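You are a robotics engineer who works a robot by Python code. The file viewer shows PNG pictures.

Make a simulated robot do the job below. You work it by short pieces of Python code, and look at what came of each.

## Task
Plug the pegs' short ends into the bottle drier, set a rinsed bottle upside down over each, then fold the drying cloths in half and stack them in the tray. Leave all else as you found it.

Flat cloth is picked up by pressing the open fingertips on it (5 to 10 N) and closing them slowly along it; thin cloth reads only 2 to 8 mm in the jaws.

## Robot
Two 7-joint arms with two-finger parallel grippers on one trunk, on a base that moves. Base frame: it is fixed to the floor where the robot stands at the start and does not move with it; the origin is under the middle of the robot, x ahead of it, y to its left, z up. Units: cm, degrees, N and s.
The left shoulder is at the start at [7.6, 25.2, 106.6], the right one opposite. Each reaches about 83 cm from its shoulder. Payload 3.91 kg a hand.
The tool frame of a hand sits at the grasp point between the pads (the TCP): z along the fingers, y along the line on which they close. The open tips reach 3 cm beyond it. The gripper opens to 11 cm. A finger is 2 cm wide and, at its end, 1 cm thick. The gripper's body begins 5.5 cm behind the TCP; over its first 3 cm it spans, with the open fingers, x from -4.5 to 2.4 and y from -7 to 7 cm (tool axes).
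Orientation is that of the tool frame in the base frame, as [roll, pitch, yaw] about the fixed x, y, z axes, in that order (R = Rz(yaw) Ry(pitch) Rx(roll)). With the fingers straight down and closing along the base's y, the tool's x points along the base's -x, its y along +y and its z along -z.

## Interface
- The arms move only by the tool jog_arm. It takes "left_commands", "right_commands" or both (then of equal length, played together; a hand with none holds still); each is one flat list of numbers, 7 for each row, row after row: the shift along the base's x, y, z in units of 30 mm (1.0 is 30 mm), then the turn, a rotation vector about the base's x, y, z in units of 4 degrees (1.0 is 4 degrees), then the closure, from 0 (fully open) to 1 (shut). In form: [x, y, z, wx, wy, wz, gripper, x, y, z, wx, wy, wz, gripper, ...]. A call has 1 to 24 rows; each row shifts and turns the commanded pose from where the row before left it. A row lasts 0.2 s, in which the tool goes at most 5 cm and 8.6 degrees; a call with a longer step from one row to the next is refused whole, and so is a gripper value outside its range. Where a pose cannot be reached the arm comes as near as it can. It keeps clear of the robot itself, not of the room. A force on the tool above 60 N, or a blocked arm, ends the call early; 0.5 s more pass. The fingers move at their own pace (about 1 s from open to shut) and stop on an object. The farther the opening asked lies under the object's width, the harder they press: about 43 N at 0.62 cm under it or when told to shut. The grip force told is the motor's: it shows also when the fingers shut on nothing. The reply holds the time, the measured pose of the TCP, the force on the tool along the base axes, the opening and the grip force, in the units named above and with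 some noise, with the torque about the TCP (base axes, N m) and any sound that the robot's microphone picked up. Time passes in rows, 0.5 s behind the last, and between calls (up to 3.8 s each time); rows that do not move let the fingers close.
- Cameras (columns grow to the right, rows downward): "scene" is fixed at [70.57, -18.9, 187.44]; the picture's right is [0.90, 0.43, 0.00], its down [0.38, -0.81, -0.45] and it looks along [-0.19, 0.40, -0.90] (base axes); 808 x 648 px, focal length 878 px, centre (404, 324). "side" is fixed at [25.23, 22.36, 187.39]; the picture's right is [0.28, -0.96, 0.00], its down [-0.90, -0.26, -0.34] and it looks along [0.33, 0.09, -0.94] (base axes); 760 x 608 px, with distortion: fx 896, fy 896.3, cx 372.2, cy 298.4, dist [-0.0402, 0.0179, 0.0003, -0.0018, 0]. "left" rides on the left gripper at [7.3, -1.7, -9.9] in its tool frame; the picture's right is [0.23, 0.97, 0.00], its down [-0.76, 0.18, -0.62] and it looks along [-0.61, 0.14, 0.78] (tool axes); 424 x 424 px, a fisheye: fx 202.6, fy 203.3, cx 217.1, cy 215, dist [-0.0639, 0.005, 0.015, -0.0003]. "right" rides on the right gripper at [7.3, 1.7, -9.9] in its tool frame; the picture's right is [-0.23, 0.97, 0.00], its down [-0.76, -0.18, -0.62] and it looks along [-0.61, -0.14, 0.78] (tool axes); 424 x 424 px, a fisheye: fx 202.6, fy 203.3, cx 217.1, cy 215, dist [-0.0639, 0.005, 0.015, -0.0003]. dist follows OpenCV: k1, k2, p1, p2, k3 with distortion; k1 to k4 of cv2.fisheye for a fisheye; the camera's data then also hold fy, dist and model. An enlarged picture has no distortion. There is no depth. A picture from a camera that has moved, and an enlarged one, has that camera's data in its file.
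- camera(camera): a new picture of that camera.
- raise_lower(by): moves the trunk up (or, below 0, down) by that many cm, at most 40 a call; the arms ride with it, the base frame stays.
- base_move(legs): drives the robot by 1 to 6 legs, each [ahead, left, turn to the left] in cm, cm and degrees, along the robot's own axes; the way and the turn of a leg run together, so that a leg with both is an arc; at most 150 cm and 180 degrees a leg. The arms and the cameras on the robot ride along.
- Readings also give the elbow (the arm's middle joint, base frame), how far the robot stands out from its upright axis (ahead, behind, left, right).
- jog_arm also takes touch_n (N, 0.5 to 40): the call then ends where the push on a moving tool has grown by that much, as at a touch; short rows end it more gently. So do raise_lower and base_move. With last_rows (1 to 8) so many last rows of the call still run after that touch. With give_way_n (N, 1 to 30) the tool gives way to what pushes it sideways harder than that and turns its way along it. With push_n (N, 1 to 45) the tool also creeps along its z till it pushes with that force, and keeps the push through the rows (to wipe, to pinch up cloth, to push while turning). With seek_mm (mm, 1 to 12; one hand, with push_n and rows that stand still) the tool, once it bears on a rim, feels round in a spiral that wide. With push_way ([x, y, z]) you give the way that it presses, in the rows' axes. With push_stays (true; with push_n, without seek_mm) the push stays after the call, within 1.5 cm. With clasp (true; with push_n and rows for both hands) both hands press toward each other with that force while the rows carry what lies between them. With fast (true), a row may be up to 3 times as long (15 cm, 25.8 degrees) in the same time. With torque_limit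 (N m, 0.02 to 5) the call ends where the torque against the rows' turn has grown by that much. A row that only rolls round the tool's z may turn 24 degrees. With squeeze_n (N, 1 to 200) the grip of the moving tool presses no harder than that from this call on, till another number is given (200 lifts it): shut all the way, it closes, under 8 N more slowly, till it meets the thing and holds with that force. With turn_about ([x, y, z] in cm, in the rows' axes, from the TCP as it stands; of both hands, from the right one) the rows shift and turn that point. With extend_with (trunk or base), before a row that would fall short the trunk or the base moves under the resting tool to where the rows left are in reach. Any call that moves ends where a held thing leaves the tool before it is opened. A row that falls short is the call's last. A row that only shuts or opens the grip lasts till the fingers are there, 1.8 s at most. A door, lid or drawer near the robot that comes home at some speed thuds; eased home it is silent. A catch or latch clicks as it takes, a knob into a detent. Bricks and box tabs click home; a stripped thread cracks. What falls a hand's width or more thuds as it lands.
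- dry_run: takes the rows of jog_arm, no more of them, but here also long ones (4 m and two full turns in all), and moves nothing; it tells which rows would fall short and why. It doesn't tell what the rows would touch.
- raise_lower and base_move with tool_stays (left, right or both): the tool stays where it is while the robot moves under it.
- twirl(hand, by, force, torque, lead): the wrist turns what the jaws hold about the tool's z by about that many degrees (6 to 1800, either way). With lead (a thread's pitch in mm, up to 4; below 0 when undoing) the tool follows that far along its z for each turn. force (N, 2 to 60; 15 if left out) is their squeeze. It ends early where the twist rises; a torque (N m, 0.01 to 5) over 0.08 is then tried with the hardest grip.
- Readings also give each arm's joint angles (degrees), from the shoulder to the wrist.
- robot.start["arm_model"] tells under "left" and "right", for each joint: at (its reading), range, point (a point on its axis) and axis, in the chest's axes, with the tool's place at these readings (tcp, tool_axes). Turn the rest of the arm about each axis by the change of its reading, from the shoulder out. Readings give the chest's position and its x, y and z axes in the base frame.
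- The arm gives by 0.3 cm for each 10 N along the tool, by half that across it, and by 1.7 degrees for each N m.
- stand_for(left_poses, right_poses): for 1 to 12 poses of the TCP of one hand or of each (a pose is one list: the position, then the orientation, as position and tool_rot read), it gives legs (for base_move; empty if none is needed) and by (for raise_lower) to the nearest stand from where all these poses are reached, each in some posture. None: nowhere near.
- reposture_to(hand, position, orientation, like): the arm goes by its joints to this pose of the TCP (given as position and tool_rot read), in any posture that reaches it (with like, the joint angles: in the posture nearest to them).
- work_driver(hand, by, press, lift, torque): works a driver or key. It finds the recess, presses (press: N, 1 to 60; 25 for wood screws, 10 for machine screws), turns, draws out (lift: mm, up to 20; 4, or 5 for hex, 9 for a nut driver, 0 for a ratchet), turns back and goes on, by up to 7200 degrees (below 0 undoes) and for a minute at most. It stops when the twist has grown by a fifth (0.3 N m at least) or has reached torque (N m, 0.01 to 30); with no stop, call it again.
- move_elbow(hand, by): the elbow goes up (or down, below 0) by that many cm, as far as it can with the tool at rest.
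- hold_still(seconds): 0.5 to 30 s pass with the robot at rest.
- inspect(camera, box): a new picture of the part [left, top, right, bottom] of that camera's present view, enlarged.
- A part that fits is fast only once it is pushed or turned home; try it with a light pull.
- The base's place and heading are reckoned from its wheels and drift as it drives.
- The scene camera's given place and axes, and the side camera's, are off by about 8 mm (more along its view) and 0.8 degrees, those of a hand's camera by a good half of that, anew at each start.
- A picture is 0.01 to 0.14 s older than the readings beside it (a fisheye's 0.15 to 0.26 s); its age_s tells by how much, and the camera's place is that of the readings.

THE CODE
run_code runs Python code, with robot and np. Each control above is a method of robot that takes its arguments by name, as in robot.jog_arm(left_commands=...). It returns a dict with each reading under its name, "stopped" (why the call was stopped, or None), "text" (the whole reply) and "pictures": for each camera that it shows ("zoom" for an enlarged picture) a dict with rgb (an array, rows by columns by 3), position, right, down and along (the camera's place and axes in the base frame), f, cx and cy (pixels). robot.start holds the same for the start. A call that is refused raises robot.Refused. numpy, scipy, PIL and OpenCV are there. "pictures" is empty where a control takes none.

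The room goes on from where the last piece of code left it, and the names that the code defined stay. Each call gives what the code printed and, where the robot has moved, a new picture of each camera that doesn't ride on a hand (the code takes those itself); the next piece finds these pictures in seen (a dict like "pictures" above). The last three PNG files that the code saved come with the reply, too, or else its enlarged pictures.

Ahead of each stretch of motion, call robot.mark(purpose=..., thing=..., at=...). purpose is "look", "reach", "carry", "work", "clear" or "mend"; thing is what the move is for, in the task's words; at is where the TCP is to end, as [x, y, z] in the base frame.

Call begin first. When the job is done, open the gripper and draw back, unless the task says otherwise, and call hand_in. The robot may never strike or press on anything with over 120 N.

Request:
begin()

```text
The code runs in /workdir/runs/start0.
t: 0.0
left_position: [33.05, 36.26, 104.72]
left_tool_rot: [179.8, -0.1, -179.9]
left_force: [0.0, 0.0, 0.0]
left_wrist_torque: [0.0, 0.0, 0.0]
left_width: 10.99
left_gripper_force: 0.1
left_joint angles: [38.6, 114.5, 16.9, 130.0, 123.6, -91.3, 42.8]
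left_elbow: [8.8, 55.09, 121.5]
right_position: [54.29, -37.06, 103.04]
right_tool_rot: [-179.8, 0.5, -179.7]
right_force: [0.0, 0.0, 0.0]
right_wrist_torque: [0.0, 0.0, 0.0]
right_width: 10.99
right_gripper_force: 0.1
right_joint angles: [-6.6, 135.6, 37.2, 87.5, 124.4, -81.5, 23.7]
right_elbow: [25.11, -47.19, 124.69]
trunk travel left (down, up): [-33.0, 18.5]
robot x, y, heading: [0.3, 0.21, -0.2]
stands out: [59.0, 31.0, 63.0, 55.0]
chest position: [5.91, -0.0, 107.71]
chest axes: [[0.8481, 0.0, -0.5298], [0.0, 1.0, 0.0], [0.5298, 0.0, 0.8481]]
at 0 s; pictures: scene, side
```

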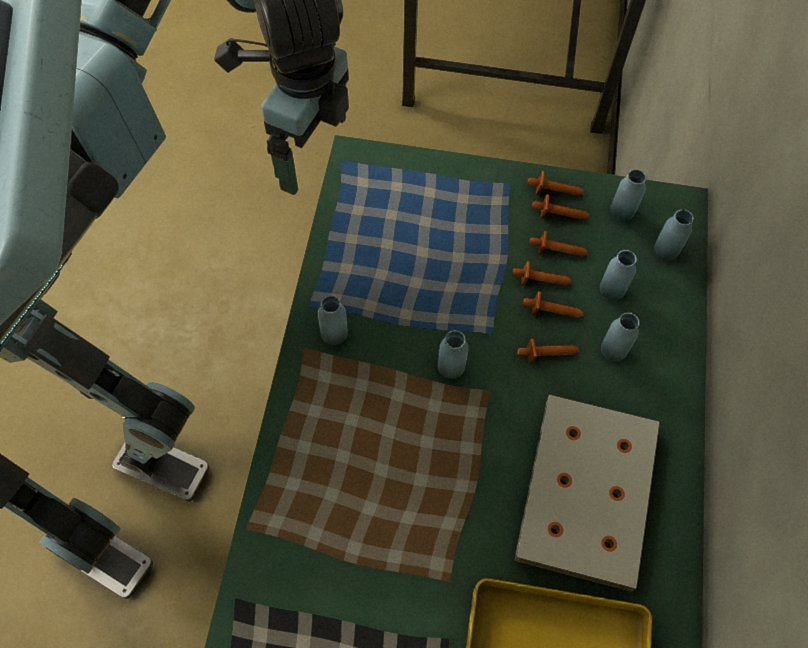

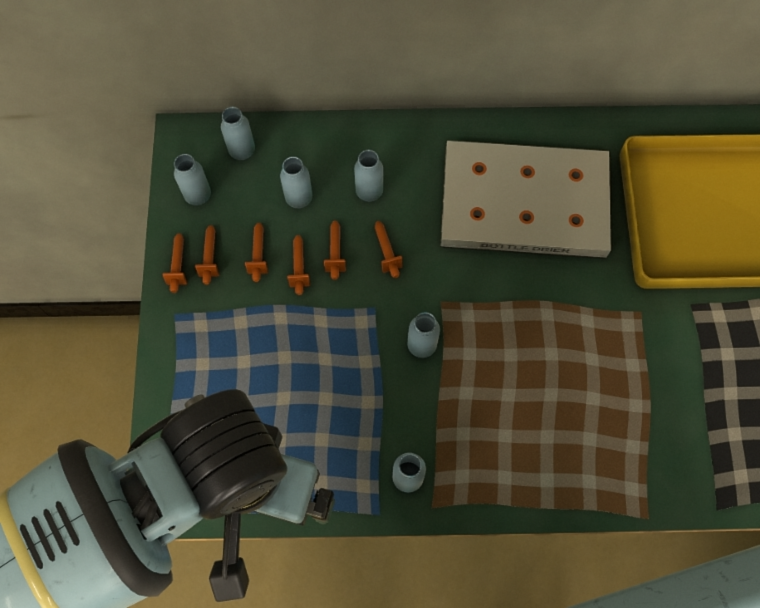

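```python
import numpy as np, cv2, json
from PIL import Image
s=robot.start
print({k:(type(v)) for k,v in s.items()})
for n,p in s['pictures'].items():
    print(n,{k:v for k,v in p.items() if k!='rgb'})
print(json.dumps(s['arm_model'],default=str))
print([m for m in dir(robot) if not m.startswith('_')])
a=robot.camera(camera='left'); b=robot.camera(camera='right')
Image.fromarray(a['pictures']['left']['rgb']).resize((848,848),Image.LANCZOS).save('l.png')
Image.fromarray(b['pictures']['right']['rgb']).resize((848,848),Image.LANCZOS).save('r.png')
print({k:v for k,v in a['pictures']['left'].items() if k!='rgb'})
```

```text
{'stopped': <class 'NoneType'>, 'text': <class 'str'>, 't': <class 'float'>, 'left_position': <class 'list'>, 'left_tool_rot': <class 'list'>, 'left_force': <class 'list'>, 'left_wrist_torque': <class 'list'>, 'left_width': <class 'float'>, 'left_gripper_force': <class 'float'>, 'left_joint angles': <class 'list'>, 'left_elbow': <class 'list'>, 'right_position': <class 'list'>, 'right_tool_rot': <class 'list'>, 'right_force': <class 'list'>, 'right_wrist_torque': <class 'list'>, 'right_width': <class 'float'>, 'right_gripper_force': <class 'float'>, 'right_joint angles': <class 'list'>, 'right_elbow': <class 'list'>, 'trunk travel left (down, up)': <class 'list'>, 'robot x, y, heading': <class 'list'>, 'stands out': <class 'list'>, 'chest position': <class 'list'>, 'chest axes': <class 'list'>, 'pictures': <class 'dict'>, 'arm_model': <class 'dict'>}
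scene {'position': array([ 70.57, -18.9 , 187.44]), 'right': array([0.9045, 0.4266, 0.    ]), 'down': array([ 0.3819, -0.8098, -0.4453]), 'along': array([-0.19  ,  0.4028, -0.8954]), 'f': 877.7, 'cx': 404.0, 'cy': 324.0, 'age_s': 0.04}
right {'position': array([ 46.88, -35.37, 112.83]), 'right': array([ 2.238e-01,  9.747e-01, -9.000e-04]), 'down': array([ 0.7573, -0.1733,  0.6296]), 'along': array([ 0.6135, -0.1417, -0.7769]), 'f': 202.6, 'cx': 217.1, 'cy': 215.0, 'fy': 203.3, 'dist': array([-0.0639,  0.005 ,  0.015 , -0.0003]), 'model': 'fisheye', 'age_s': 0.209}
left {'position': array([ 25.71,  34.57, 114.63]), 'right': array([-0.2275,  0.9738,  0.0038]), 'down': array([0.7624, 0.1756, 0.6229]), 'along': array([ 0.6058,  0.1446, -0.7823]), 'f': 202.6, 'cx': 217.1, 'cy': 215.0, 'fy': 203.3, 'dist': array([-0.0639,  0.005 ,  0.015 , -0.0003]), 'model': 'fisheye', 'age_s': 0.234}
side {'position': array([ 25.23,  22.36, 187.39]), 'right': array([ 0.275 , -0.9614,  0.    ]), 'down': array([-0.9037, -0.2585, -0.3412]), 'along': array([ 0.3281,  0.0938, -0.94  ]), 'f': 896.0, 'cx': 372.2, 'cy': 298.4, 'fy': 896.3, 'dist': array([-0.0402,  0.0179,  0.0003, -0.0018,  0.    ]), 'model': 'radial', 'age_s': 0.033}
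{"left": {"at": [38.57, 114.51, 16.85, 130.03, 123.58, -91.31, 42.76], "range": [[-66.0, 170.0], [-23.0, 147.0], [-147.0, 147.0], [2.0, 144.0], [-164.0, 164.0], [-115.0, 115.0], [-172.0, 172.0]], "point": [[2.0, 18.2, 0.0], [2.0, 25.2, 0.0], [-0.58, 34.28, 3.24], [-4.86, 55.12, 13.2], [1.71, 50.32, 19.49], [14.52, 36.17, 27.97], [17.43, 36.19, 23.31]], "axis": [[0.0, -1.0, 0.0], [0.7818, 0.0, 0.6235], [0.2586, -0.9099, -0.3244], [0.7696, 0.397, -0.5001], [-0.6134, 0.6774, -0.4061], [-0.5735, -0.7356, -0.3606], [-0.5288, -0.0038, 0.8488]], "slides": [false, false, false, false, false, false, false], "tcp": [24.57, 36.24, 11.85], "tool_axes": [[-0.8488, -0.002, -0.5288], [-0.0037, 1.0, 0.0022], [0.5288, 0.0038, -0.8488]]}, "right": {"at": [-6.64, 135.57, 37.21, 87.55, 124.43, -81.45, 23.67], "range": [[-66.0, 170.0], [-23.0, 147.0], [-147.0, 147.0], [2.0, 144.0], [-164.0, 164.0], [-115.0, 115.0], [-172.0, 172.0]], "point": [[2.0, -18.2, 0.0], [2.0, -25.2, 0.0], [2.82, -32.19, 7.08], [7.27, -47.2, 24.59], [15.69, -45.41, 30.2], [33.3, -37.02, 37.69], [36.25, -37.03, 33.05]], "axis": [[0.0, -1.0, 0.0], [-0.9933, 0.0, 0.1156], [0.0825, -0.7, 0.7093], [-0.5363, 0.5687, 0.6237], [0.8428, 0.4016, 0.3585], [0.3416, -0.9137, 0.2203], [0.5367, -0.0028, -0.8438]], "slides": [false, false, false, false, false, false, false], "tcp": [43.49, -37.07, 21.66], "tool_axes": [[-0.8438, -0.0054, -0.5366], [-0.0031, 1.0, -0.0052], [0.5367, -0.0028, -0.8438]]}}
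['Refused', 'start']
{'position': array([ 25.71,  34.57, 114.63]), 'right': array([-0.2275,  0.9738,  0.0038]), 'down': array([0.7624, 0.1756, 0.6229]), 'along': array([ 0.6058,  0.1446, -0.7823]), 'f': 202.6, 'cx': 217.1, 'cy': 215.0, 'fy': 203.3, 'dist': array([-0.0639,  0.005 ,  0.015 , -0.0003]), 'model': 'fisheye', 'age_s': 0.234}
at 0 s; pictures: l.png, r.png
```

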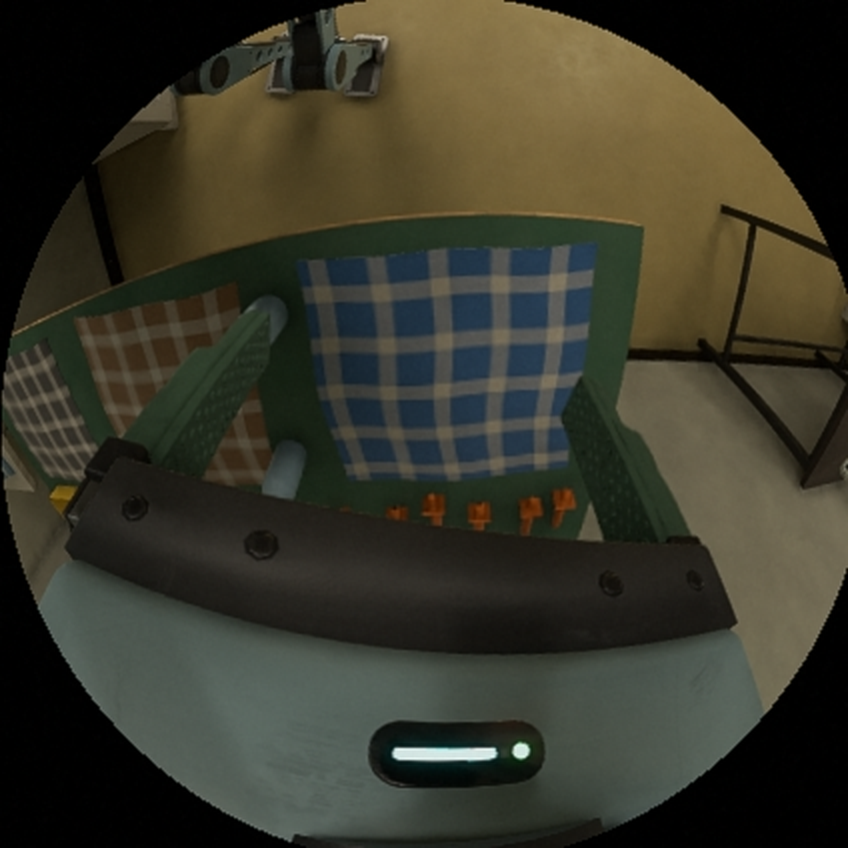

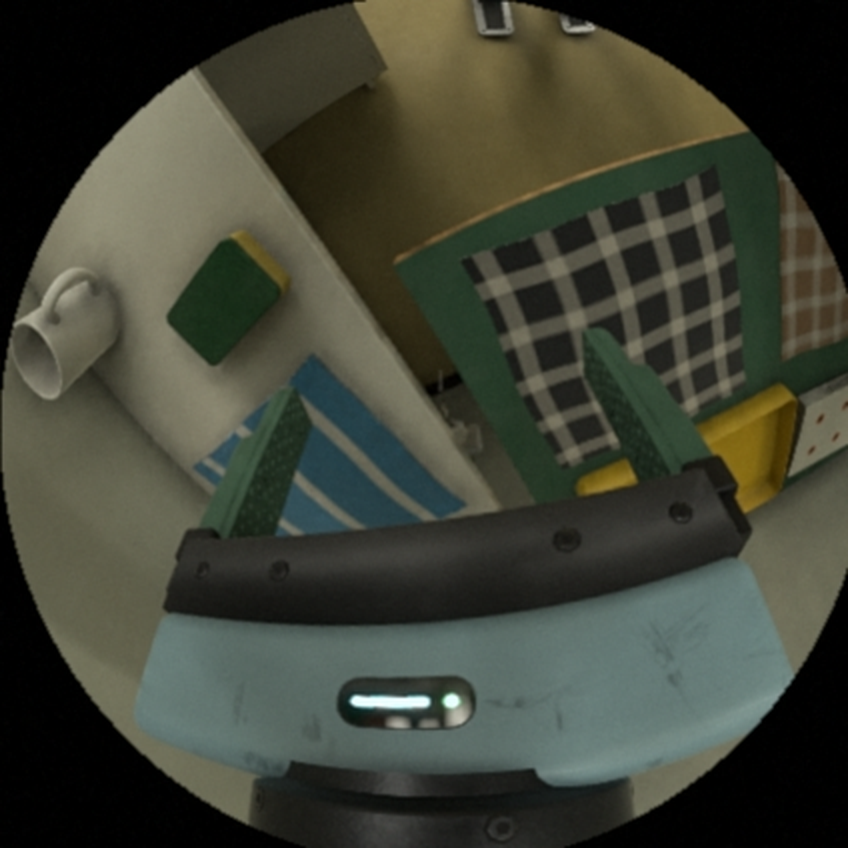

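```python
def zoom(cam,box,name=None):
    r=robot.inspect(camera=cam,box=box)
    p=r['pictures']['zoom']
    if name: Image.fromarray(p['rgb']).save(name)
    return p
zs1=zoom('side',[150,200,420,320],'z1.png')
zs2=zoom('scene',[490,160,710,380],'z2.png')
zs3=zoom('side',[430,120,640,280],'z3.png')
for z in (zs1,zs2,zs3): print(z['rgb'].shape,{k:v for k,v in z.items() if k!='rgb'})
```

```text
(607, 760, 3) {'position': array([ 25.23,  22.36, 187.39]), 'right': array([ 0.275 , -0.9614,  0.    ]), 'down': array([-0.9037, -0.2585, -0.3412]), 'along': array([ 0.3281,  0.0938, -0.94  ]), 'f': 2518.2, 'cx': 625.5, 'cy': 411.4, 'age_s': 0.033}
(648, 808, 3) {'position': array([ 70.57, -18.9 , 187.44]), 'right': array([0.9045, 0.4266, 0.    ]), 'down': array([ 0.3819, -0.8098, -0.4453]), 'along': array([-0.19  ,  0.4028, -0.8954]), 'f': 2585.3, 'cx': -173.3, 'cy': 483.1, 'age_s': 0.04}
(607, 760, 3) {'position': array([ 25.23,  22.36, 187.39]), 'right': array([ 0.275 , -0.9614,  0.    ]), 'down': array([-0.9037, -0.2585, -0.3412]), 'along': array([ 0.3281,  0.0938, -0.94  ]), 'f': 3214.5, 'cx': -207.6, 'cy': 658.2, 'age_s': 0.033}
at 0 s; pictures: z1.png, z2.png, z3.png
```

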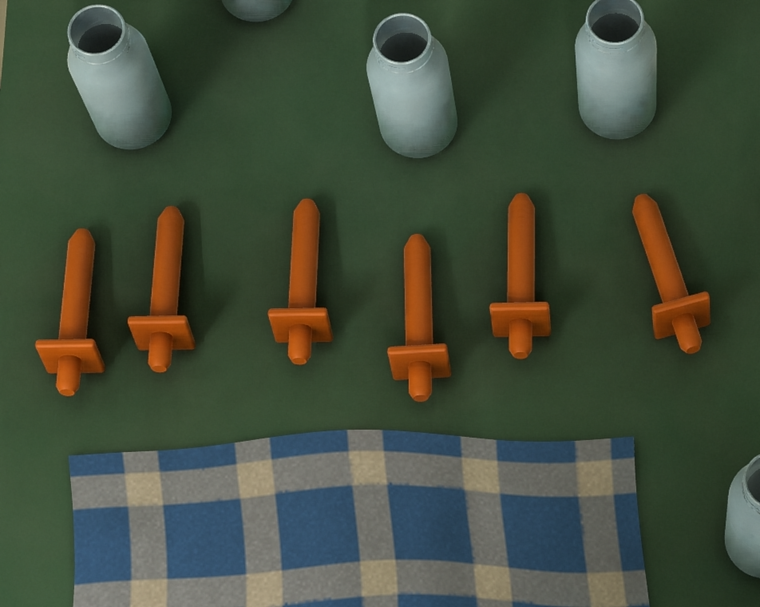

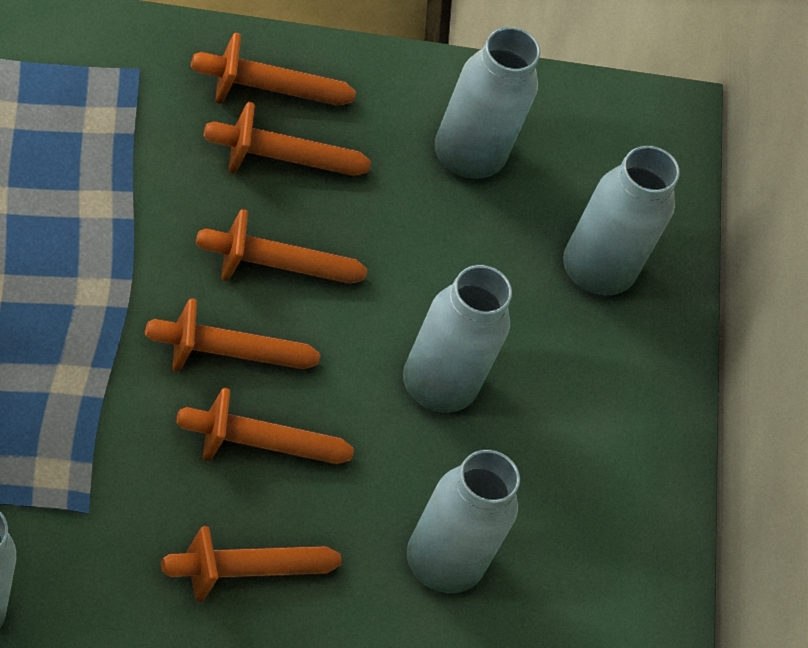

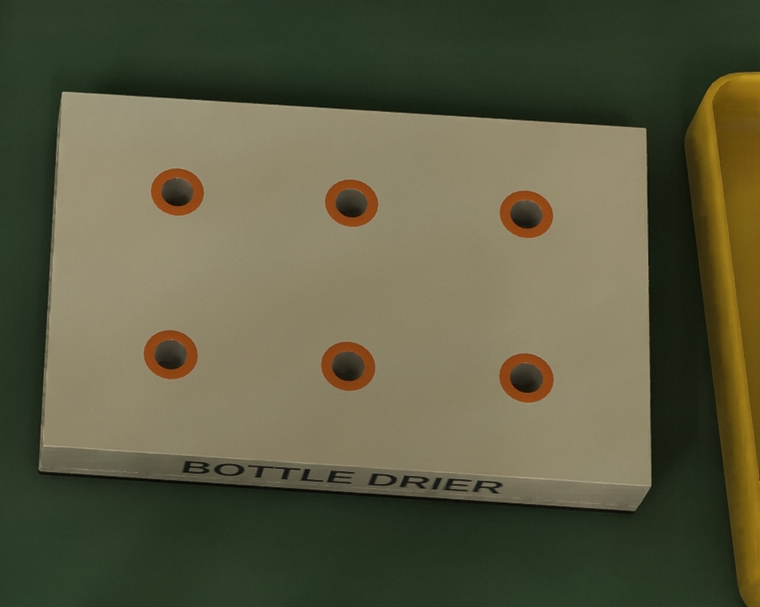

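```python
from scipy.spatial.transform import Rotation as Rot
from scipy.optimize import least_squares
np.set_printoptions(precision=2,suppress=True,linewidth=150)
def camR(p): 
    R=np.array([p['right'],p['down'],p['along']],float).T
    u,_,vt=np.linalg.svd(R); return u@vt
def Kof(p): return np.array([[p['f'],0,p['cx']],[0,p.get('fy',p['f']),p['cy']],[0,0,1.]])
def raycam(p,u,v):
    K=Kof(p); m=p.get('model')
    x=(u-K[0,2])/K[0,0]; y=(v-K[1,2])/K[1,1]
    if m=='fisheye':
        td=np.hypot(x,y); k=p['dist']; th=td
        for _ in range(20):
            f=th*(1+k[0]*th**2+k[1]*th**4+k[2]*th**6+k[3]*th**8)-td
            df=1+3*k[0]*th**2+5*k[1]*th**4+7*k[2]*th**6+9*k[3]*th**8
            th-=f/df
        d=np.array([np.sin(th)*x/max(td,1e-9),np.sin(th)*y/max(td,1e-9),np.cos(th)])
    elif m=='radial':
        q=cv2.undistortPoints(np.array([[[u,v]]],float),K,np.array(p['dist'],float))[0,0]
        d=np.array([q[0],q[1],1])
    else: d=np.array([x,y,1.])
    return d/np.linalg.norm(d)
def ray(p,u,v): return np.array(p['position'],float), camR(p)@raycam(p,u,v)
def proj(p,P):
    P=np.atleast_2d(np.array(P,float)); Q=(P-np.array(p['position']))@camR(p); K=Kof(p); m=p.get('model')
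    if m=='fisheye':
        r=np.hypot(Q[:,0],Q[:,1]); th=np.arctan2(r,Q[:,2]); k=p['dist']
        td=th*(1+k[0]*th**2+k[1]*th**4+k[2]*th**6+k[3]*th**8)
        x=td*Q[:,0]/np.maximum(r,1e-9); y=td*Q[:,1]/np.maximum(r,1e-9)
        o=np.c_[K[0,0]*x+K[0,2],K[1,1]*y+K[1,2]]
    elif m=='radial':
        o=cv2.projectPoints(Q.reshape(-1,1,3),np.zeros(3),np.zeros(3),K,np.array(p['dist'],float))[0].reshape(-1,2)
    else: o=np.c_[K[0,0]*Q[:,0]/Q[:,2]+K[0,2],K[1,1]*Q[:,1]/Q[:,2]+K[1,2]]
    return o if len(o)>1 else o[0]
def onz(p,u,v,z):
    o,d=ray(p,u,v); return o+d*(z-o[2])/d[2]
def tri(*obs):
    A=np.zeros((3,3));b=np.zeros(3);rs=[ray(*o) for o in obs]
    for o,d in rs:
        M=np.eye(3)-np.outer(d,d);A+=M;b+=M@o
    P=np.linalg.solve(A,b)
    return P,[round(float(np.linalg.norm(np.cross(P-o,d))),2) for o,d in rs]
zs4=zoom('scene',[500,380,680,600],'z4.png')
def rings(p):
    im=p['rgb'].astype(int); r,g,b=im[...,0],im[...,1],im[...,2]
    m=((r>1.55*g)&(r>2.5*b)&(r>70)).astype(np.uint8)
    cs,h=cv2.findContours(m,cv2.RETR_EXTERNAL,cv2.CHAIN_APPROX_NONE)
    out=[]
    for c in cs:
        if cv2.contourArea(c)>300:
            e=cv2.fitEllipse(c); out.append(e)
    return out
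for z in (zs3,zs4):
    for e in rings(z): print(np.round(e[0],1),np.round(e[1],1))
    print()
```

```text
[526.  377.5] [46.9 53.2]
[347.7 365.8] [47. 53.]
[170.2 354.2] [47.2 52.4]
[525.9 213.9] [45.3 52.2]
[351.1 202.6] [45.2 51.8]
[176.9 191.5] [45.3 51.3]

[459.9 481.4] [43. 48.]
[301.8 440.1] [43.  46.8]
[483.  333.9] [40.9 46.2]
[328.7 294.6] [41.3 45.2]
[504.7 193.8] [39.3 44.7]
[354.2 156.3] [39.6 43.8]
at 0 s; pictures: z4.png
```

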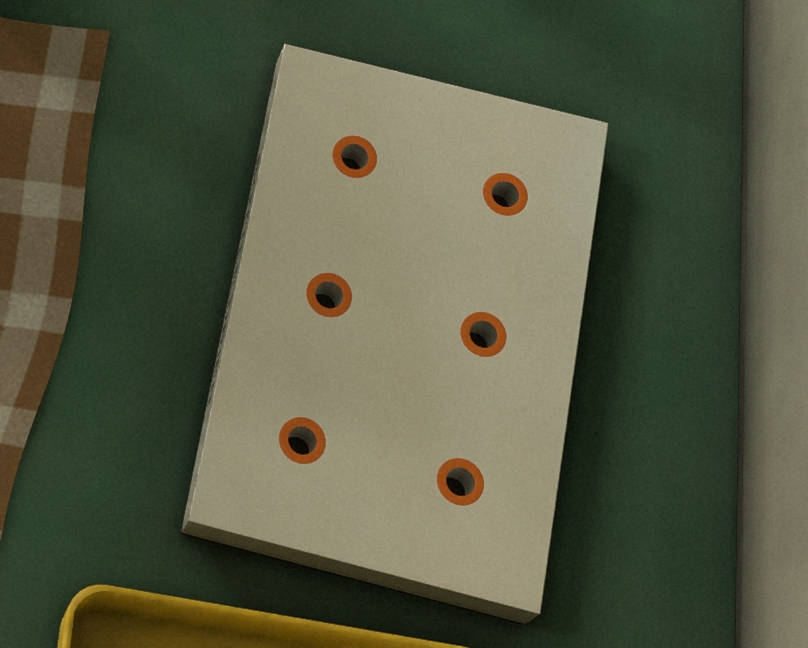

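```python
side=s['pictures']['side']; scene=s['pictures']['scene']; L0=a['pictures']['left']; R0=b['pictures']['right']
H={'F1':((176.9,191.5),(504.7,193.8)),'F2':((351.1,202.6),(483,333.9)),'F3':((525.9,213.9),(459.9,481.4)),
'N1':((170.2,354.2),(354.2,156.3)),'N2':((347.7,365.8),(328.7,294.6)),'N3':((526,377.5),(301.8,440.1))}
for k,(u,v) in H.items(): print(k,*tri((zs3,*u),(zs4,*v)))
for k,u,v in [('cFL',(62,92),(608,123)),('cFR',(647,128),(541,614)),('cNR',(651,485),(189,520)),('cNL',(43,446),(285,44)),('cNRb',(636,510),(182,531))]:
    print(k,*tri((zs3,*u),(zs4,*v)))
# peg tips and short ends
tips=[((81,230),(355,96)),((171,207),(370,166)),((307,200),(366,273)),((416,235),(319,358)),((521,194),(353,454)),((642,196),(341,559))]
ends=[((67,391),(193,60)),((159,367),(205,130)),((299,359),(197,238)),((420,397),(147,328)),((520,354),(179,417)),((692,349),(163,565))]
for (u,v),(u2,v2) in zip(tips,ends):
    A,e=tri((zs1,*u),(zs2,*v));B,e2=tri((zs1,*u2),(zs2,*v2));print(A,e,B,e2,np.linalg.norm(A-B))
print('table corner far left',tri((side,156,114),(scene,708,188)))
print('blue', tri((zs1,69,456),(zs2,139,68)),tri((zs1,634,437),(zs2,89,512)))
for u,v in [((184,162),(637,177)),((232,114),(684,216)),((292,165),(627,258)),((368,158),(630,320)),((424,322),(455,338)),((409,465),(331,303))]:
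    print('bottle',*tri((side,*u),(scene,*v)))
z5=zoom('scene',[505,270,640,380],'z5.png')
z6=zoom('side',[290,200,417,301],'z6.png')
z7=zoom('scene',[570,240,705,380],'z7.png')
```

```text
F1 [80.53 23.71 86.3 ] [0.71, 0.71]
F2 [81.64 17.7  86.54] [0.74, 0.74]
F3 [82.74 11.71 86.78] [0.76, 0.76]
N1 [74.35 22.49 86.39] [0.64, 0.64]
N2 [75.47 16.49 86.63] [0.66, 0.66]
N3 [76.58 10.5  86.88] [0.68, 0.68]
cFL [83.45 28.61 85.99] [0.72, 0.72]
cFR [87.18  8.27 86.89] [0.78, 0.78]
cNR [73.73  5.68 87.13] [0.65, 0.65]
cNL [69.93 25.92 86.22] [0.55, 0.55]
cNRb [73.7   5.67 85.03] [0.64, 0.64]
[62.95 58.53 83.04] [0.42, 0.42] [55.16 56.08 84.35] [0.32, 0.32] 8.267834494308195
[65.04 54.9  83.24] [0.46, 0.46] [57.24 52.51 84.47] [0.39, 0.39] 8.249882004023354
[66.94 49.01 83.51] [0.48, 0.48] [59.18 46.67 84.63] [0.45, 0.45] 8.181632970227538
[66.57 43.7  83.67] [0.5, 0.5] [58.9  41.04 84.83] [0.42, 0.42] 8.19443315027151
[69.73 39.7  83.74] [0.56, 0.56] [61.97 37.41 84.85] [0.47, 0.47] 8.162660573802674
[71.04 34.4  83.99] [0.54, 0.54] [64.11 30.19 85.16] [0.51, 0.51] 8.188214059081812
table corner far left (array([79.06, 67.89, 82.06]), [0.54, 0.54])
blue (array([52.73, 55.4 , 83.08]), [0.29, 0.29]) (array([60.01, 31.7 , 83.9 ]), [0.41, 0.41])
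bottle [69.23 58.44 90.72] [0.53, 0.53]
bottle [76.82 54.78 91.26] [0.6, 0.6]
bottle [72.15 45.53 91.21] [0.58, 0.58]
bottle [75.32 36.92 91.75] [0.56, 0.56]
bottle [56.99 25.18 92.3 ] [0.44, 0.44]
bottle [41.27 22.77 92.49] [0.22, 0.22]
at 0 s; pictures: z5.png, z6.png, z7.png
```

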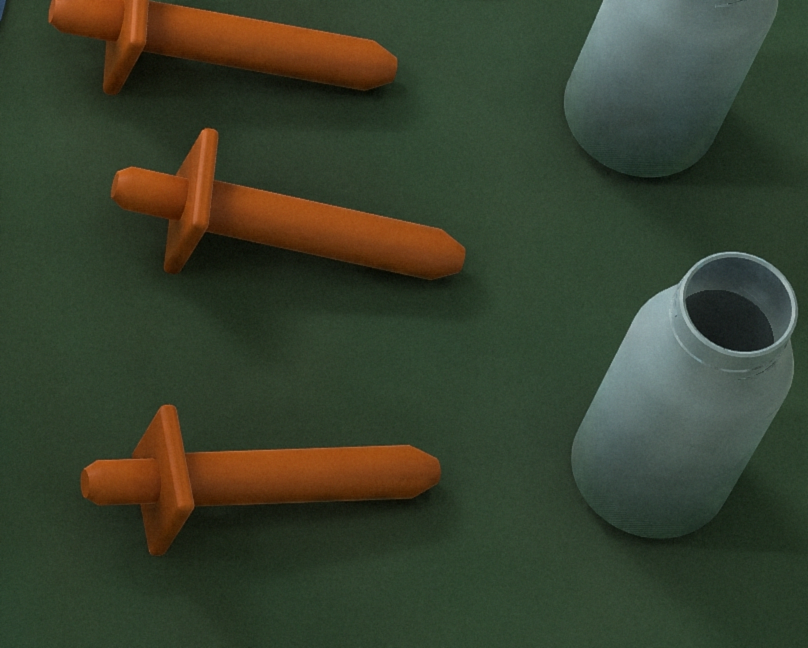

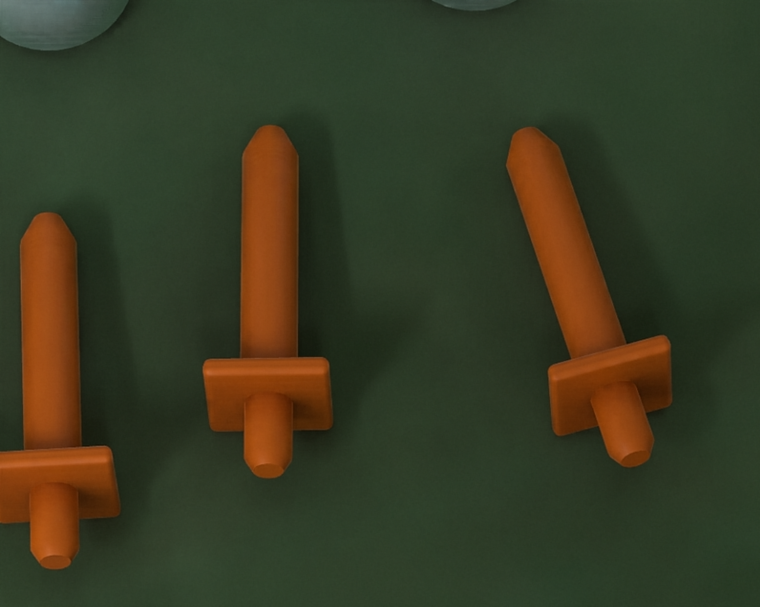

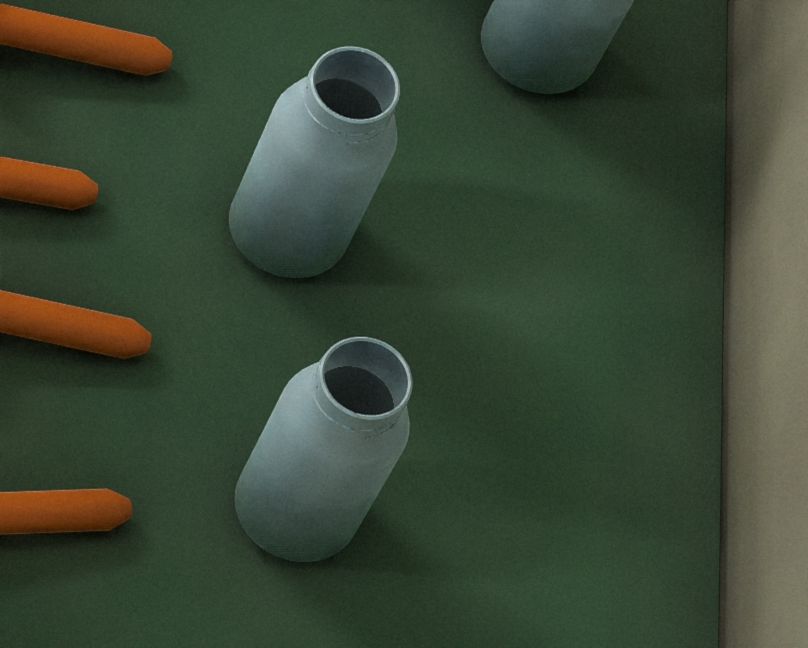

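```python
def projN(p,P):
    o=proj(p,P.reshape(-1,3)); return o.reshape(P.shape[:-1]+(2,))
def ortho(p,z,x0,x1,y0,y1,sc=6,yaw=0):
    # image: up = +u , left = +v
    us=np.arange(x1,x0,-1/sc); vs=np.arange(y1,y0,-1/sc)
    U,V=np.meshgrid(us,vs,indexing='ij'); c,sn=np.cos(np.radians(yaw)),np.sin(np.radians(yaw))
    P=np.stack([U*c-V*sn,U*sn+V*c,np.full_like(U,z)],-1)
    m=projN(p,P).astype(np.float32)
    im=cv2.remap(p['rgb'],m[...,0],m[...,1],cv2.INTER_CUBIC)
    if p.get('model')!='fisheye':
        im[((P-p['position'])@np.array(p['along']))<0]=0
    return im
def grid(im,x0,x1,y0,y1,sc,step=10):
    im=im.copy()
    for u in range(int(np.ceil(x0/step)*step),int(x1)+1,step):
        r=int((x1-u)*sc); cv2.line(im,(0,r),(im.shape[1],r),(255,255,0),1); cv2.putText(im,str(u),(2,r-2),0,0.4,(255,255,255),1)
    for v in range(int(np.ceil(y0/step)*step),int(y1)+1,step):
        c=int((y1-v)*sc); cv2.line(im,(c,0),(c,im.shape[0]),(255,255,0),1); cv2.putText(im,str(v),(c+2,12),0,0.4,(255,255,255),1)
    return im
B=(30,100,-80,55)
ims=[grid(ortho(p,83.8,*B,sc=6,yaw=16),*B,6) for p in (side,scene,L0,R0)]
Image.fromarray(np.vstack([np.hstack(ims[:2]),np.hstack(ims[2:])])).save('o.png')
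z8=zoom('scene',[200,30,370,200],'z8.png')
z9=zoom('side',[120,380,360,608],'z9.png')
```

```text
at 0 s; pictures: o.png, z8.png, z9.png
```

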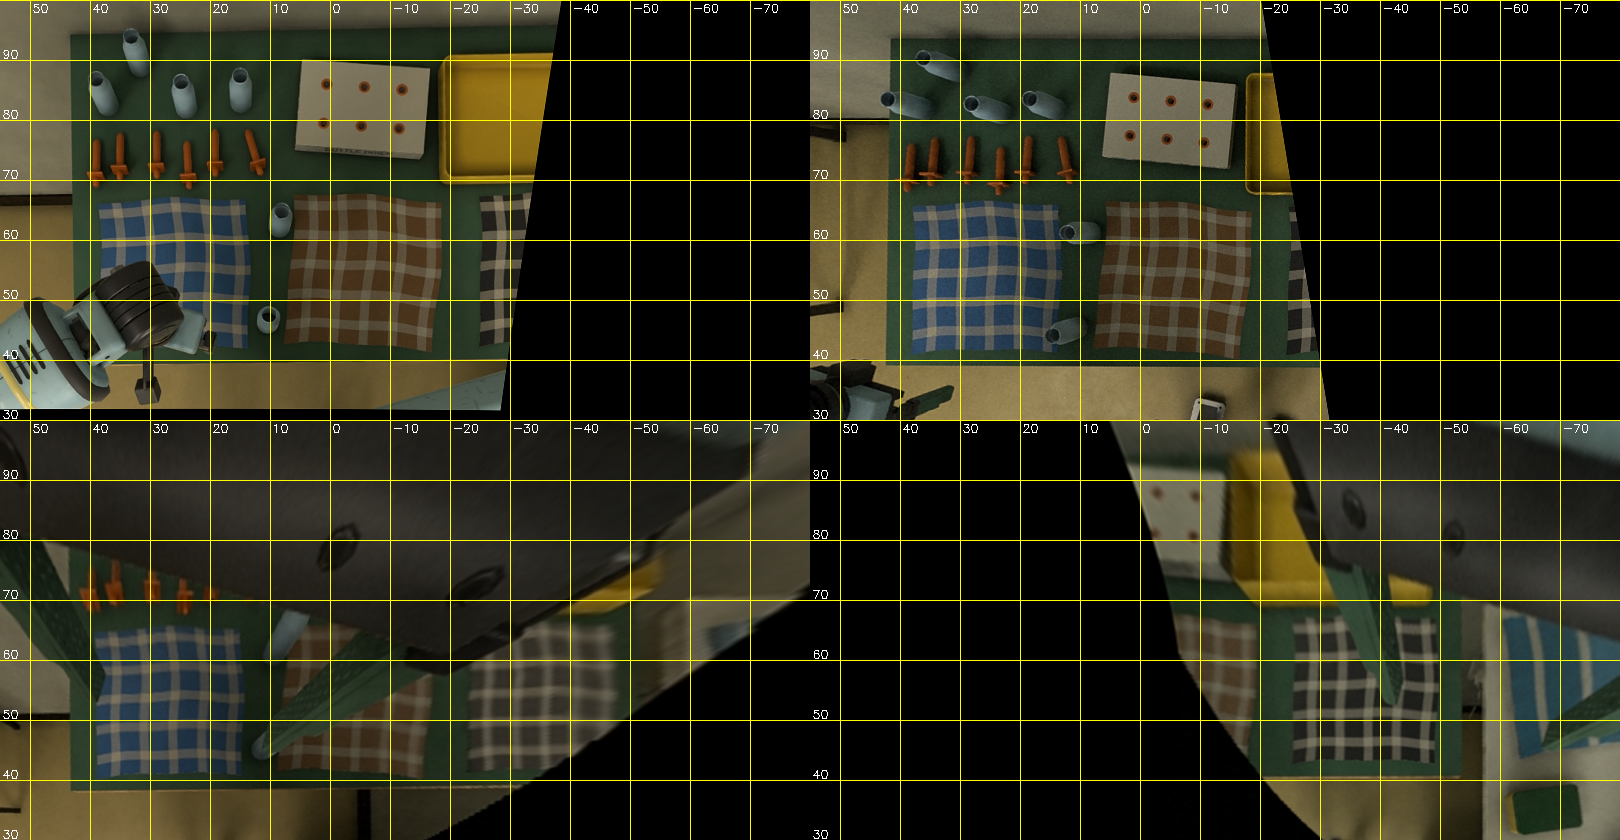

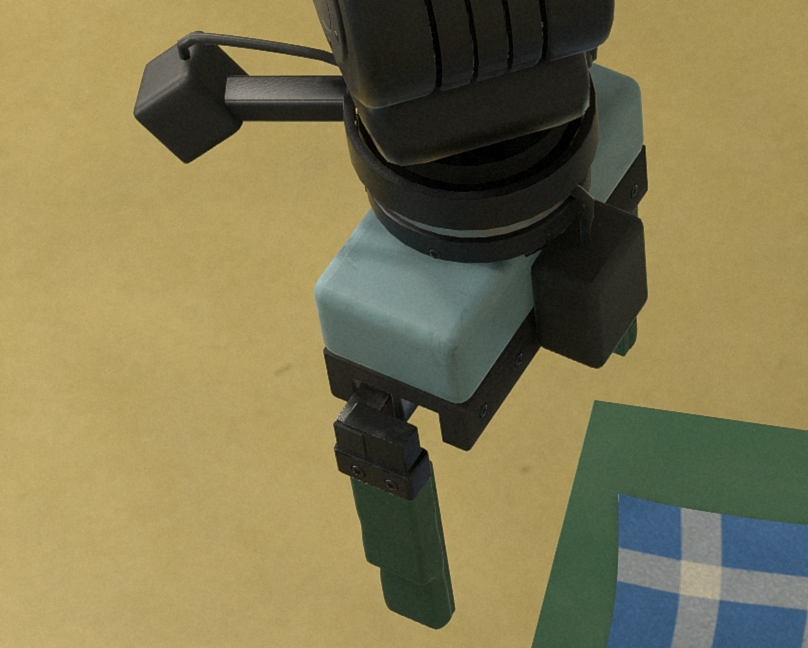

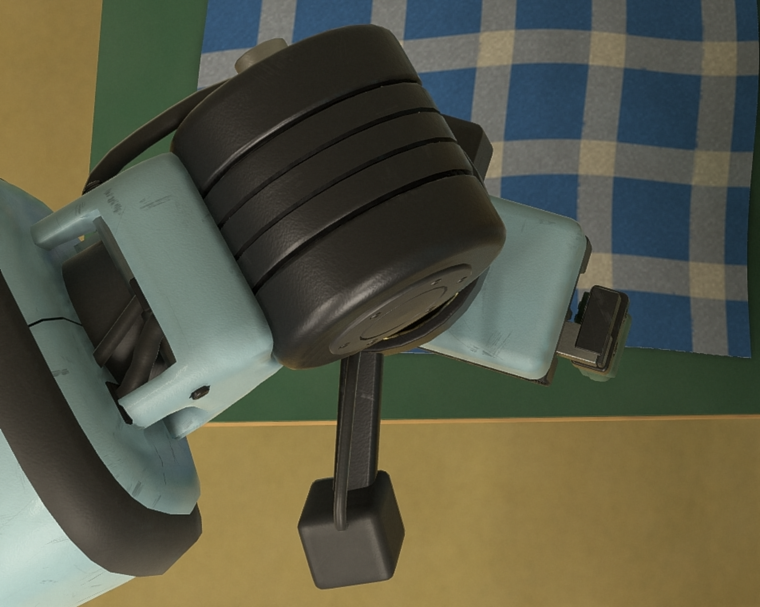

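```python
YAW=16.0
def T2W(u,v,z=0,yaw=None):
    a_=np.radians(YAW if yaw is None else yaw); return np.array([u*np.cos(a_)-v*np.sin(a_),u*np.sin(a_)+v*np.cos(a_),z])
def W2T(P,yaw=None):
    a_=np.radians(YAW if yaw is None else yaw); P=np.array(P); return np.array([P[0]*np.cos(a_)+P[1]*np.sin(a_),-P[0]*np.sin(a_)+P[1]*np.cos(a_),P[2]])
zsB=zoom('side',[160,290,420,530]); zsR=zoom('side',[420,290,760,540]); zcB=zoom('scene',[300,150,520,350]); zcR=zoom('scene',[230,340,510,600])
def gray(im): return cv2.GaussianBlur(im.astype(np.float32).mean(2),(0,0),1.5)
def match(pa,pb,u,v,z=83.8,h=2.6,srch=2.2,sc=12):
    A=gray(ortho(pa,z,u-h,u+h,v-h,v+h,sc,YAW)); Bm=gray(ortho(pb,z,u-h-srch,u+h+srch,v-h-srch,v+h+srch,sc,YAW))
    r=cv2.matchTemplate(Bm,A,cv2.TM_CCOEFF_NORMED); _,mx,_,(j,i)=cv2.minMaxLoc(r)
    if i in(0,r.shape[0]-1) or j in (0,r.shape[1]-1): return None,0
    di=(r[i-1,j]-r[i+1,j])/(2*(r[i-1,j]-2*r[i,j]+r[i+1,j])); dj=(r[i,j-1]-r[i,j+1])/(2*(r[i,j-1]-2*r[i,j]+r[i,j+1]))
    return proj(pb,T2W(u+srch-(i+di)/sc,v+srch-(j+dj)/sc,z)),mx
tracks=[]
for (pa,pbs,vr) in ((zcB,[('side',zsB),('L',L0)],np.arange(17,37,3.)),(zcR,[('side',zsR),('R',R0),('L',L0)],np.arange(-15,5,3.))):
    for u in np.arange(44,65,3.):
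        for v in vr:
            t=[('scene',pa,proj(pa,T2W(u,v,83.8)))]
            for n,pb in pbs:
                q,m=match(pa,pb,u,v)
                if m>0.88: t.append((n,pb,q))
            if len(t)>1: tracks.append((t,'cloth'))
for u in np.arange(44,65,3.):
    for v in np.arange(-46,-26,3.):
        q,m=match(R0,L0,u,v,srch=2.8)
        if m>0.85: tracks.append(([('R',R0,proj(R0,T2W(u,v,83.8))),('L',L0,q)],'cloth'))
for k,(u,v) in H.items(): tracks.append(([('side',zs3,u),('scene',zs4,v)],'hole'))
from collections import Counter
print(Counter(tuple(o[0] for o in t) for t,_ in tracks))
```

```text
Counter({('scene', 'side', 'L'): 36, ('R', 'L'): 33, ('scene', 'side'): 26, ('scene', 'L'): 24, ('scene', 'side', 'R'): 7, ('side', 'scene'): 6, ('scene', 'side', 'R', 'L'): 2})
at 0 s; pictures: 014_zoom.png, 015_zoom.png, 016_zoom.png
```

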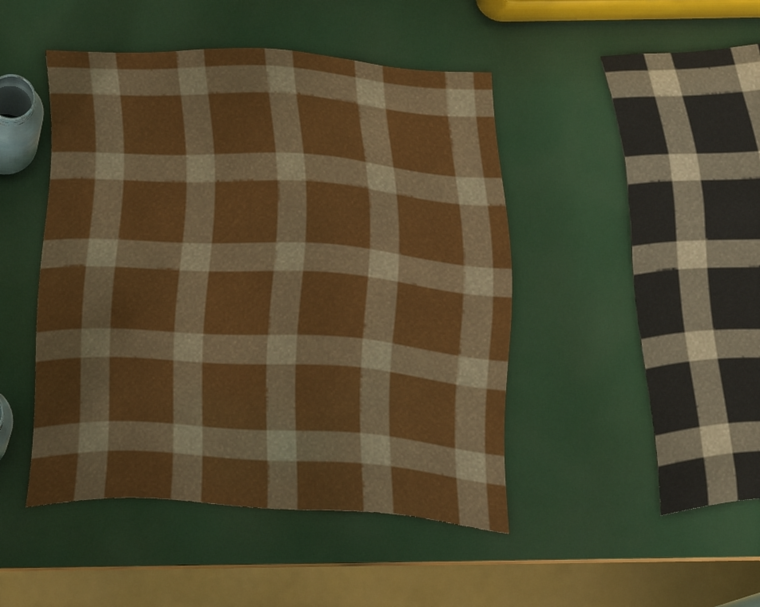

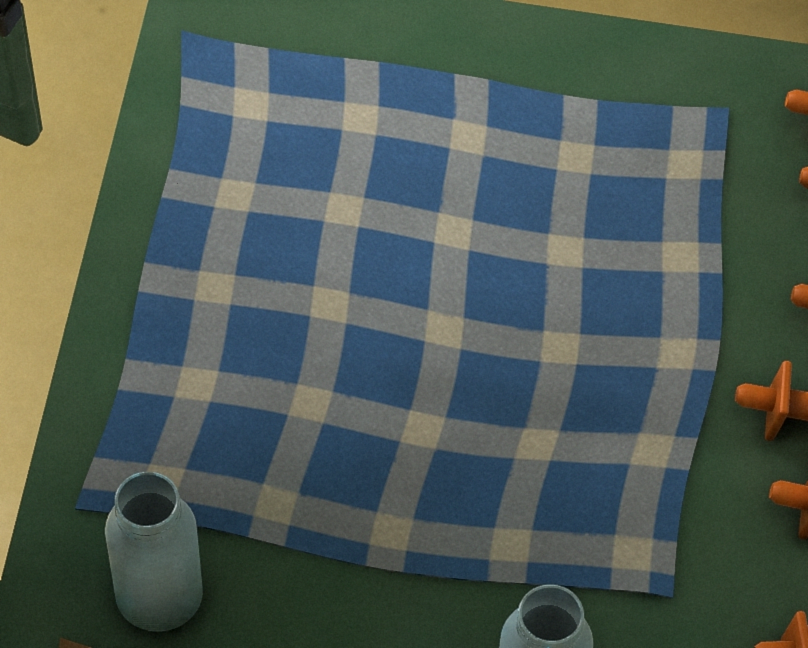

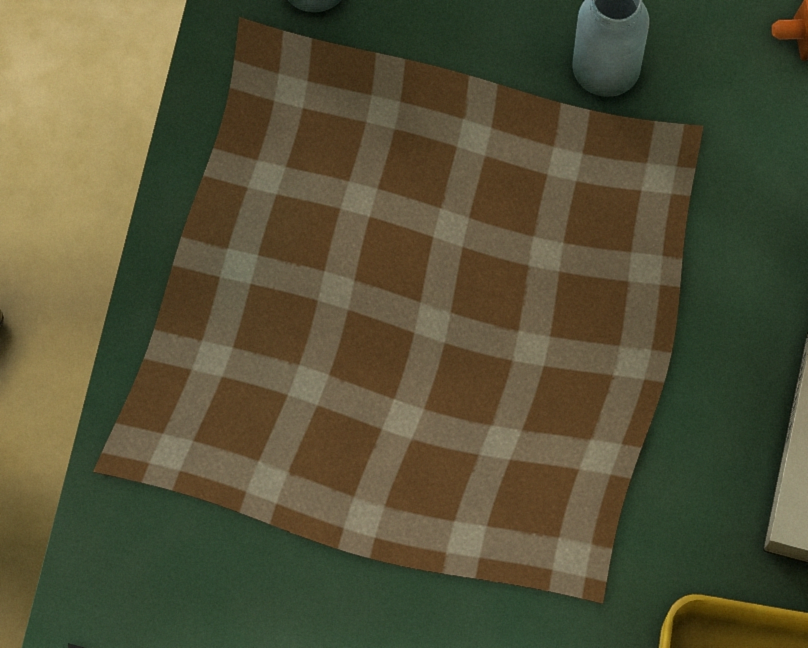

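```python
def corr(p,c):
    # c: 3 shift (camera axes), 3 rotvec deg (camera axes)
    R=camR(p); q=dict(p); q['position']=np.array(p['position'])+R@c[:3]
    R2=R@Rot.from_rotvec(np.radians(c[3:6])).as_matrix(); q['right'],q['down'],q['along']=R2.T
    return q
names=['side','scene','L','R']
extra=[]
for (u,v),(u2,v2) in zip(tips,ends): 
    extra.append(([('side',zs1,u),('scene',zs2,v)],'tip')); extra.append(([('side',zs1,u2),('scene',zs2,v2)],'end'))
for u,v in [((184,162),(637,177)),((232,114),(684,216)),((292,165),(627,258)),((368,158),(630,320)),((424,322),(455,338)),((409,465),(331,303))]:
    extra.append(([('side',side,u),('scene',scene,v)],'bot'))
extra.append(([('side',side,(156,114)),('scene',scene,(708,188))],'cloth'))
TR=tracks+extra
kinds=['cloth','hole','tip','end','bot']
pre=[[(names.index(n),np.array(p['position']),camR(p),raycam(p,*q),{'side':0.06,'scene':0.06,'L':0.2,'R':0.2}[n]*(3 if k=='bot' else 1)) for n,p,q in t] for t,k in TR]
def res(x):
    C=x[:24].reshape(4,6); Z=x[24:]; r=[]
    dR=[Rot.from_rotvec(np.radians(c[3:])).as_matrix() for c in C]
    for t,(_,k) in zip(pre,TR):
        z=Z[kinds.index(k)]; Ps=[];w=[]
        for i,o,R,d,sg in t:
            o2=o+R@C[i,:3]; d2=R@dR[i]@d; Ps.append((o2+d2*(z-o2[2])/d2[2])[:2]); w.append(1/sg)
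        Ps=np.array(Ps);w=np.array(w); m=(Ps*w[:,None]**2).sum(0)/(w**2).sum()
        r+=list(((Ps-m)*w[:,None]).ravel())
    sg=np.array([[.5,.5,.8,.5,.5,.5]]*2+[[.35,.35,.4,.35,.35,.35]]*2)
    return np.r_[r,(C/sg).ravel()]
sol=least_squares(res,np.r_[np.zeros(24),83.8,86.3,83.8,84.8,91.5],loss='soft_l1')
print(sol.x[:24].reshape(4,6),sol.x[24:],np.sqrt(np.mean(sol.fun**2)))
cov=np.linalg.inv(sol.jac.T@sol.jac); print(np.sqrt(np.diag(cov)))
CC={n:sol.x[6*i:6*i+6] for i,n in enumerate(names)}
def cS(p): return corr(p,CC['side'])
def cC(p): return corr(p,CC['scene'])
def tri2(ps,u,pc,v): return tri((cS(ps),*u),(cC(pc),*v))
for k,(u,v) in H.items(): P,e=tri2(zs3,u,zs4,v); print(k,W2T(P),e)
for (u,v),(u2,v2) in zip(tips,ends):
    A,e=tri2(zs1,u,zs2,v);B_,e2=tri2(zs1,u2,zs2,v2);print(W2T(A),e,W2T(B_),e2,np.linalg.norm(A-B_))
zt=sol.x[24]
for q in [(335,136),(205,648),(708,188),(703,648)]: print(W2T(onz(cC(scene),*q,zt)))
for q in [(156,114),(760,105),(131,440),(200,537),(760,531)]: print(W2T(onz(cS(side),*q,zt)))
```

```text
[[ 0.14  0.35  0.5  -0.07 -0.3   0.31]
 [ 0.13 -0.18 -0.29  0.09  0.17 -1.05]
 [-0.45  0.7   0.37  0.19  0.09  0.17]
 [ 0.12 -0.72 -0.72  0.13  0.17 -0.02]] [83.3  85.76 83.69 84.7  91.65] 1.5324895314933191
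[0.41 0.46 0.54 0.2  0.22 0.24 0.41 0.35 0.57 0.12 0.19 0.24 0.48 0.53 0.45 0.23 0.2  0.19 0.34 0.55 0.56 0.33 0.3  0.25 0.7  0.69 0.7  0.69 0.66]
F1 [84.2   1.32 85.76] [0.01, 0.01]
F2 [83.72 -4.78 85.77] [0.0, 0.0]
F3 [ 83.22 -10.88  85.78] [0.0, 0.0]
N1 [77.91  1.83 85.74] [0.0, 0.0]
N2 [77.42 -4.27 85.75] [0.0, 0.0]
N3 [ 76.93 -10.37  85.77] [0.01, 0.01]
[76.39 39.32 83.59] [0.0, 0.0] [68.28 39.13 84.74] [0.01, 0.01] 8.191583114423127
[77.44 35.33 83.67] [0.01, 0.01] [69.33 35.19 84.75] [0.02, 0.02] 8.181199427554265
[77.73 29.22 83.75] [0.01, 0.01] [69.66 29.11 84.71] [0.04, 0.04] 8.125965122781992
[75.98 24.28 83.71] [0.0, 0.0] [67.91 23.83 84.7 ] [0.0, 0.0] 8.150521660607485
[77.97 19.6  83.66] [0.01, 0.01] [69.9  19.53 84.62] [0.0, 0.0] 8.131316578821043
[77.85 14.19 83.73] [0.03, 0.03] [70.06 12.04 84.68] [0.01, 0.01] 8.137511660182133
[39.11 42.93 83.3 ]
[ 39.89 -30.    83.3 ]
[94.15 43.65 83.3 ]
[ 95.03 -20.1   83.3 ]
[94.03 43.68 83.3 ]
[ 94.98 -37.28  83.3 ]
[50.31 43.16 83.3 ]
[39.28 34.42 83.3 ]
[ 39.46 -28.84  83.3 ]
at 0 s; pictures: none, as the robot has not moved
```

```python
YAW=16.6
from scipy.spatial.transform import Slerp
def Rx(a): return Rot.from_euler('x',a,degrees=True)
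def Ry(a): return Rot.from_euler('y',a,degrees=True)
def Rz(a): return Rot.from_euler('z',a,degrees=True)
DOWN=Rot.from_matrix(np.array([[-1,0,0],[0,1,0],[0,0,-1.]]))
def ori(yaw=0,tilt=0): return Rz(yaw)*Ry(-tilt)*DOWN   # tilt>0: fingers point forward
def rpy(R): return [float(x) for x in R.as_euler('xyz',degrees=True)]
def fromrpy(e): return Rot.from_euler('xyz',e,degrees=True)
AM=s['arm_model']
def fk(hand,q):
    m=AM[hand]; R=np.eye(3); t=np.zeros(3); pts=[]
    for i in range(7):
        ax=np.array(m['axis'][i]);ax/=np.linalg.norm(ax); p=np.array(m['point'][i]); pts.append(R@p+t)
        Ri=Rot.from_rotvec(ax*np.radians(q[i]-m['at'][i])).as_matrix()
        t=R@(p-Ri@p)+t; R=R@Ri
    return R@np.array(m['tcp'])+t, R@np.array(m['tool_axes']).T, np.array(pts)
CH=(np.array(s['chest position']),np.array(s['chest axes']).T)
def fkw(hand,q,ch=None):
    ch=ch or CH; p,R,pts=fk(hand,q); return ch[0]+ch[1]@p, ch[1]@R, ch[0]+pts@ch[1].T
print(fkw('left',s['left_joint angles'])[0],fkw('right',s['right_joint angles'])[0])
def ik(hand,p,R,q0,ch=None,w=0.004):
    rg=np.array(AM[hand]['range']); q0=np.clip(q0,rg[:,0]+1,rg[:,1]-1)
    def f(q):
        a_,b_,_=fkw(hand,q,ch)
        return np.r_[a_-p,Rot.from_matrix(b_@R.as_matrix().T).as_rotvec()*30,w*(q-q0),0.15*((q-rg.mean(1))/(rg[:,1]-rg[:,0])*2)**8]
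    r=least_squares(f,q0,bounds=(rg[:,0],rg[:,1])); return r.x,np.linalg.norm(r.fun[:6]),fkw(hand,r.x,ch)[2][3]
qL=np.array(s['left_joint angles']);qR=np.array(s['right_joint angles'])
u0,v0=22,9
def rel(u,v,z): return np.array([u-u0,v-v0,z])
for n,h,p,R in [('P1','left',rel(72,39,86.3),ori(0)),('P6','left',rel(73,12,86.3),ori(15)),('B2','left',rel(87.5,32,90),ori(0,30)),('B6','left',rel(45,12,90),ori(-60,30)),('B5','left',rel(60,10,90),ori(-30,30)),
 ('F1','right',rel(84.2,1,92),ori(0)),('F1hi','right',rel(84.2,1,102),ori(45)),('N3','right',rel(77,-11,92),ori(0)),
 ('hoPL','left',np.array([48,3,105]),Rx(-45)*ori(-90)),('hoPR','right',np.array([48,-3,105]),Rx(50)*ori(0)),
 ('hoBL','left',np.array([48,3,105]),Rz(-15)*Rx(-90)*ori(0,30)),('hoBR','right',np.array([48,-4,105]),Rz(-15)*Rx(90)*ori(90)),('hoBR2','right',np.array([48,-4,105]),Rz(-15)*Rx(90)*ori(-90)),
 ('hoBL3','left',np.array([48,3,105]),Rx(-90)*ori(-90,30)),('hoBR3','right',np.array([48,-4,105]),Rx(90)*ori(0)),
 ('hoBL4','left',np.array([48,3,105]),Rx(-90)*ori(90,30)),
 ]:
    q,e,el=ik(h,p,R,qL if h=='left' else qR); print(n,q.round(0),round(e,2),el)
zb=zoom('side',[380,440,440,500],'zb.png'); zr=zoom('scene',[0,0,300,620],'zr.png')
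```

```text
[ 33.04  36.23 104.78] [ 54.28 -37.1  103.09]
P1 [-19. 138.  33. 108. 112. -57.  44.] 0.0 [ 29.08  46.38 121.03]
P6 [-60. 147.  90. 108.  87. -81.  90.] 7.96 [ 37.13  40.82 105.61]
B2 [-31. 146.  49.  93.  84. -48.  63.] 0.01 [ 34.34  41.74 117.98]
B6 [-56. 147.  90. 144.  76. -67.  52.] 9.07 [ 37.14  40.82 107.43]
B5 [-59. 147.  90. 140.  59. -80.  79.] 4.21 [ 37.14  40.82 106.15]
F1 [-54. 147.  90.  91.  93. -83.  58.] 8.89 [ 37.06 -40.8  108.95]
F1hi [-43. 147.  90.  89. 102. -88.  12.] 9.78 [ 36.15 -40.8  114.29]
N3 [-30. 147.  58.  95. 112. -73.  51.] 0.0 [ 34.18 -41.42 118.78]
hoPL [-29. 143.  73. 107. 137. -46. -36.] 0.01 [ 32.59  43.16 119.67]
hoPR [-26. 142.  68. 108. 145. -40.  46.] 0.0 [ 31.86 -43.68 120.32]
hoBL [-29. 136.  52. 123.  88.  25. 100.] 0.01 [ 30.74  46.7  117.56]
hoBR [-34. 131.  58. 124.  80.  20.  15.] 0.01 [ 30.06 -48.49 115.  ]
hoBR2 [-64. 127.  94. 124. 163.  -5. 103.] 0.01 [ 29.72 -50.16 104.54]
hoBL3 [ 56.   4. -13. 109. 115. -58. -58.] 0.01 [23.97 26.78 77.56]
hoBR3 [-66. 130.  99. 113. 164. -28.  13.] 1.01 [ 31.18 -48.71 103.8 ]
hoBL4 [-25. 140.  63. 110. 163. -32. 117.] 0.0 [ 31.16  44.72 120.09]
at 0 s; pictures: zb.png, zr.png
```

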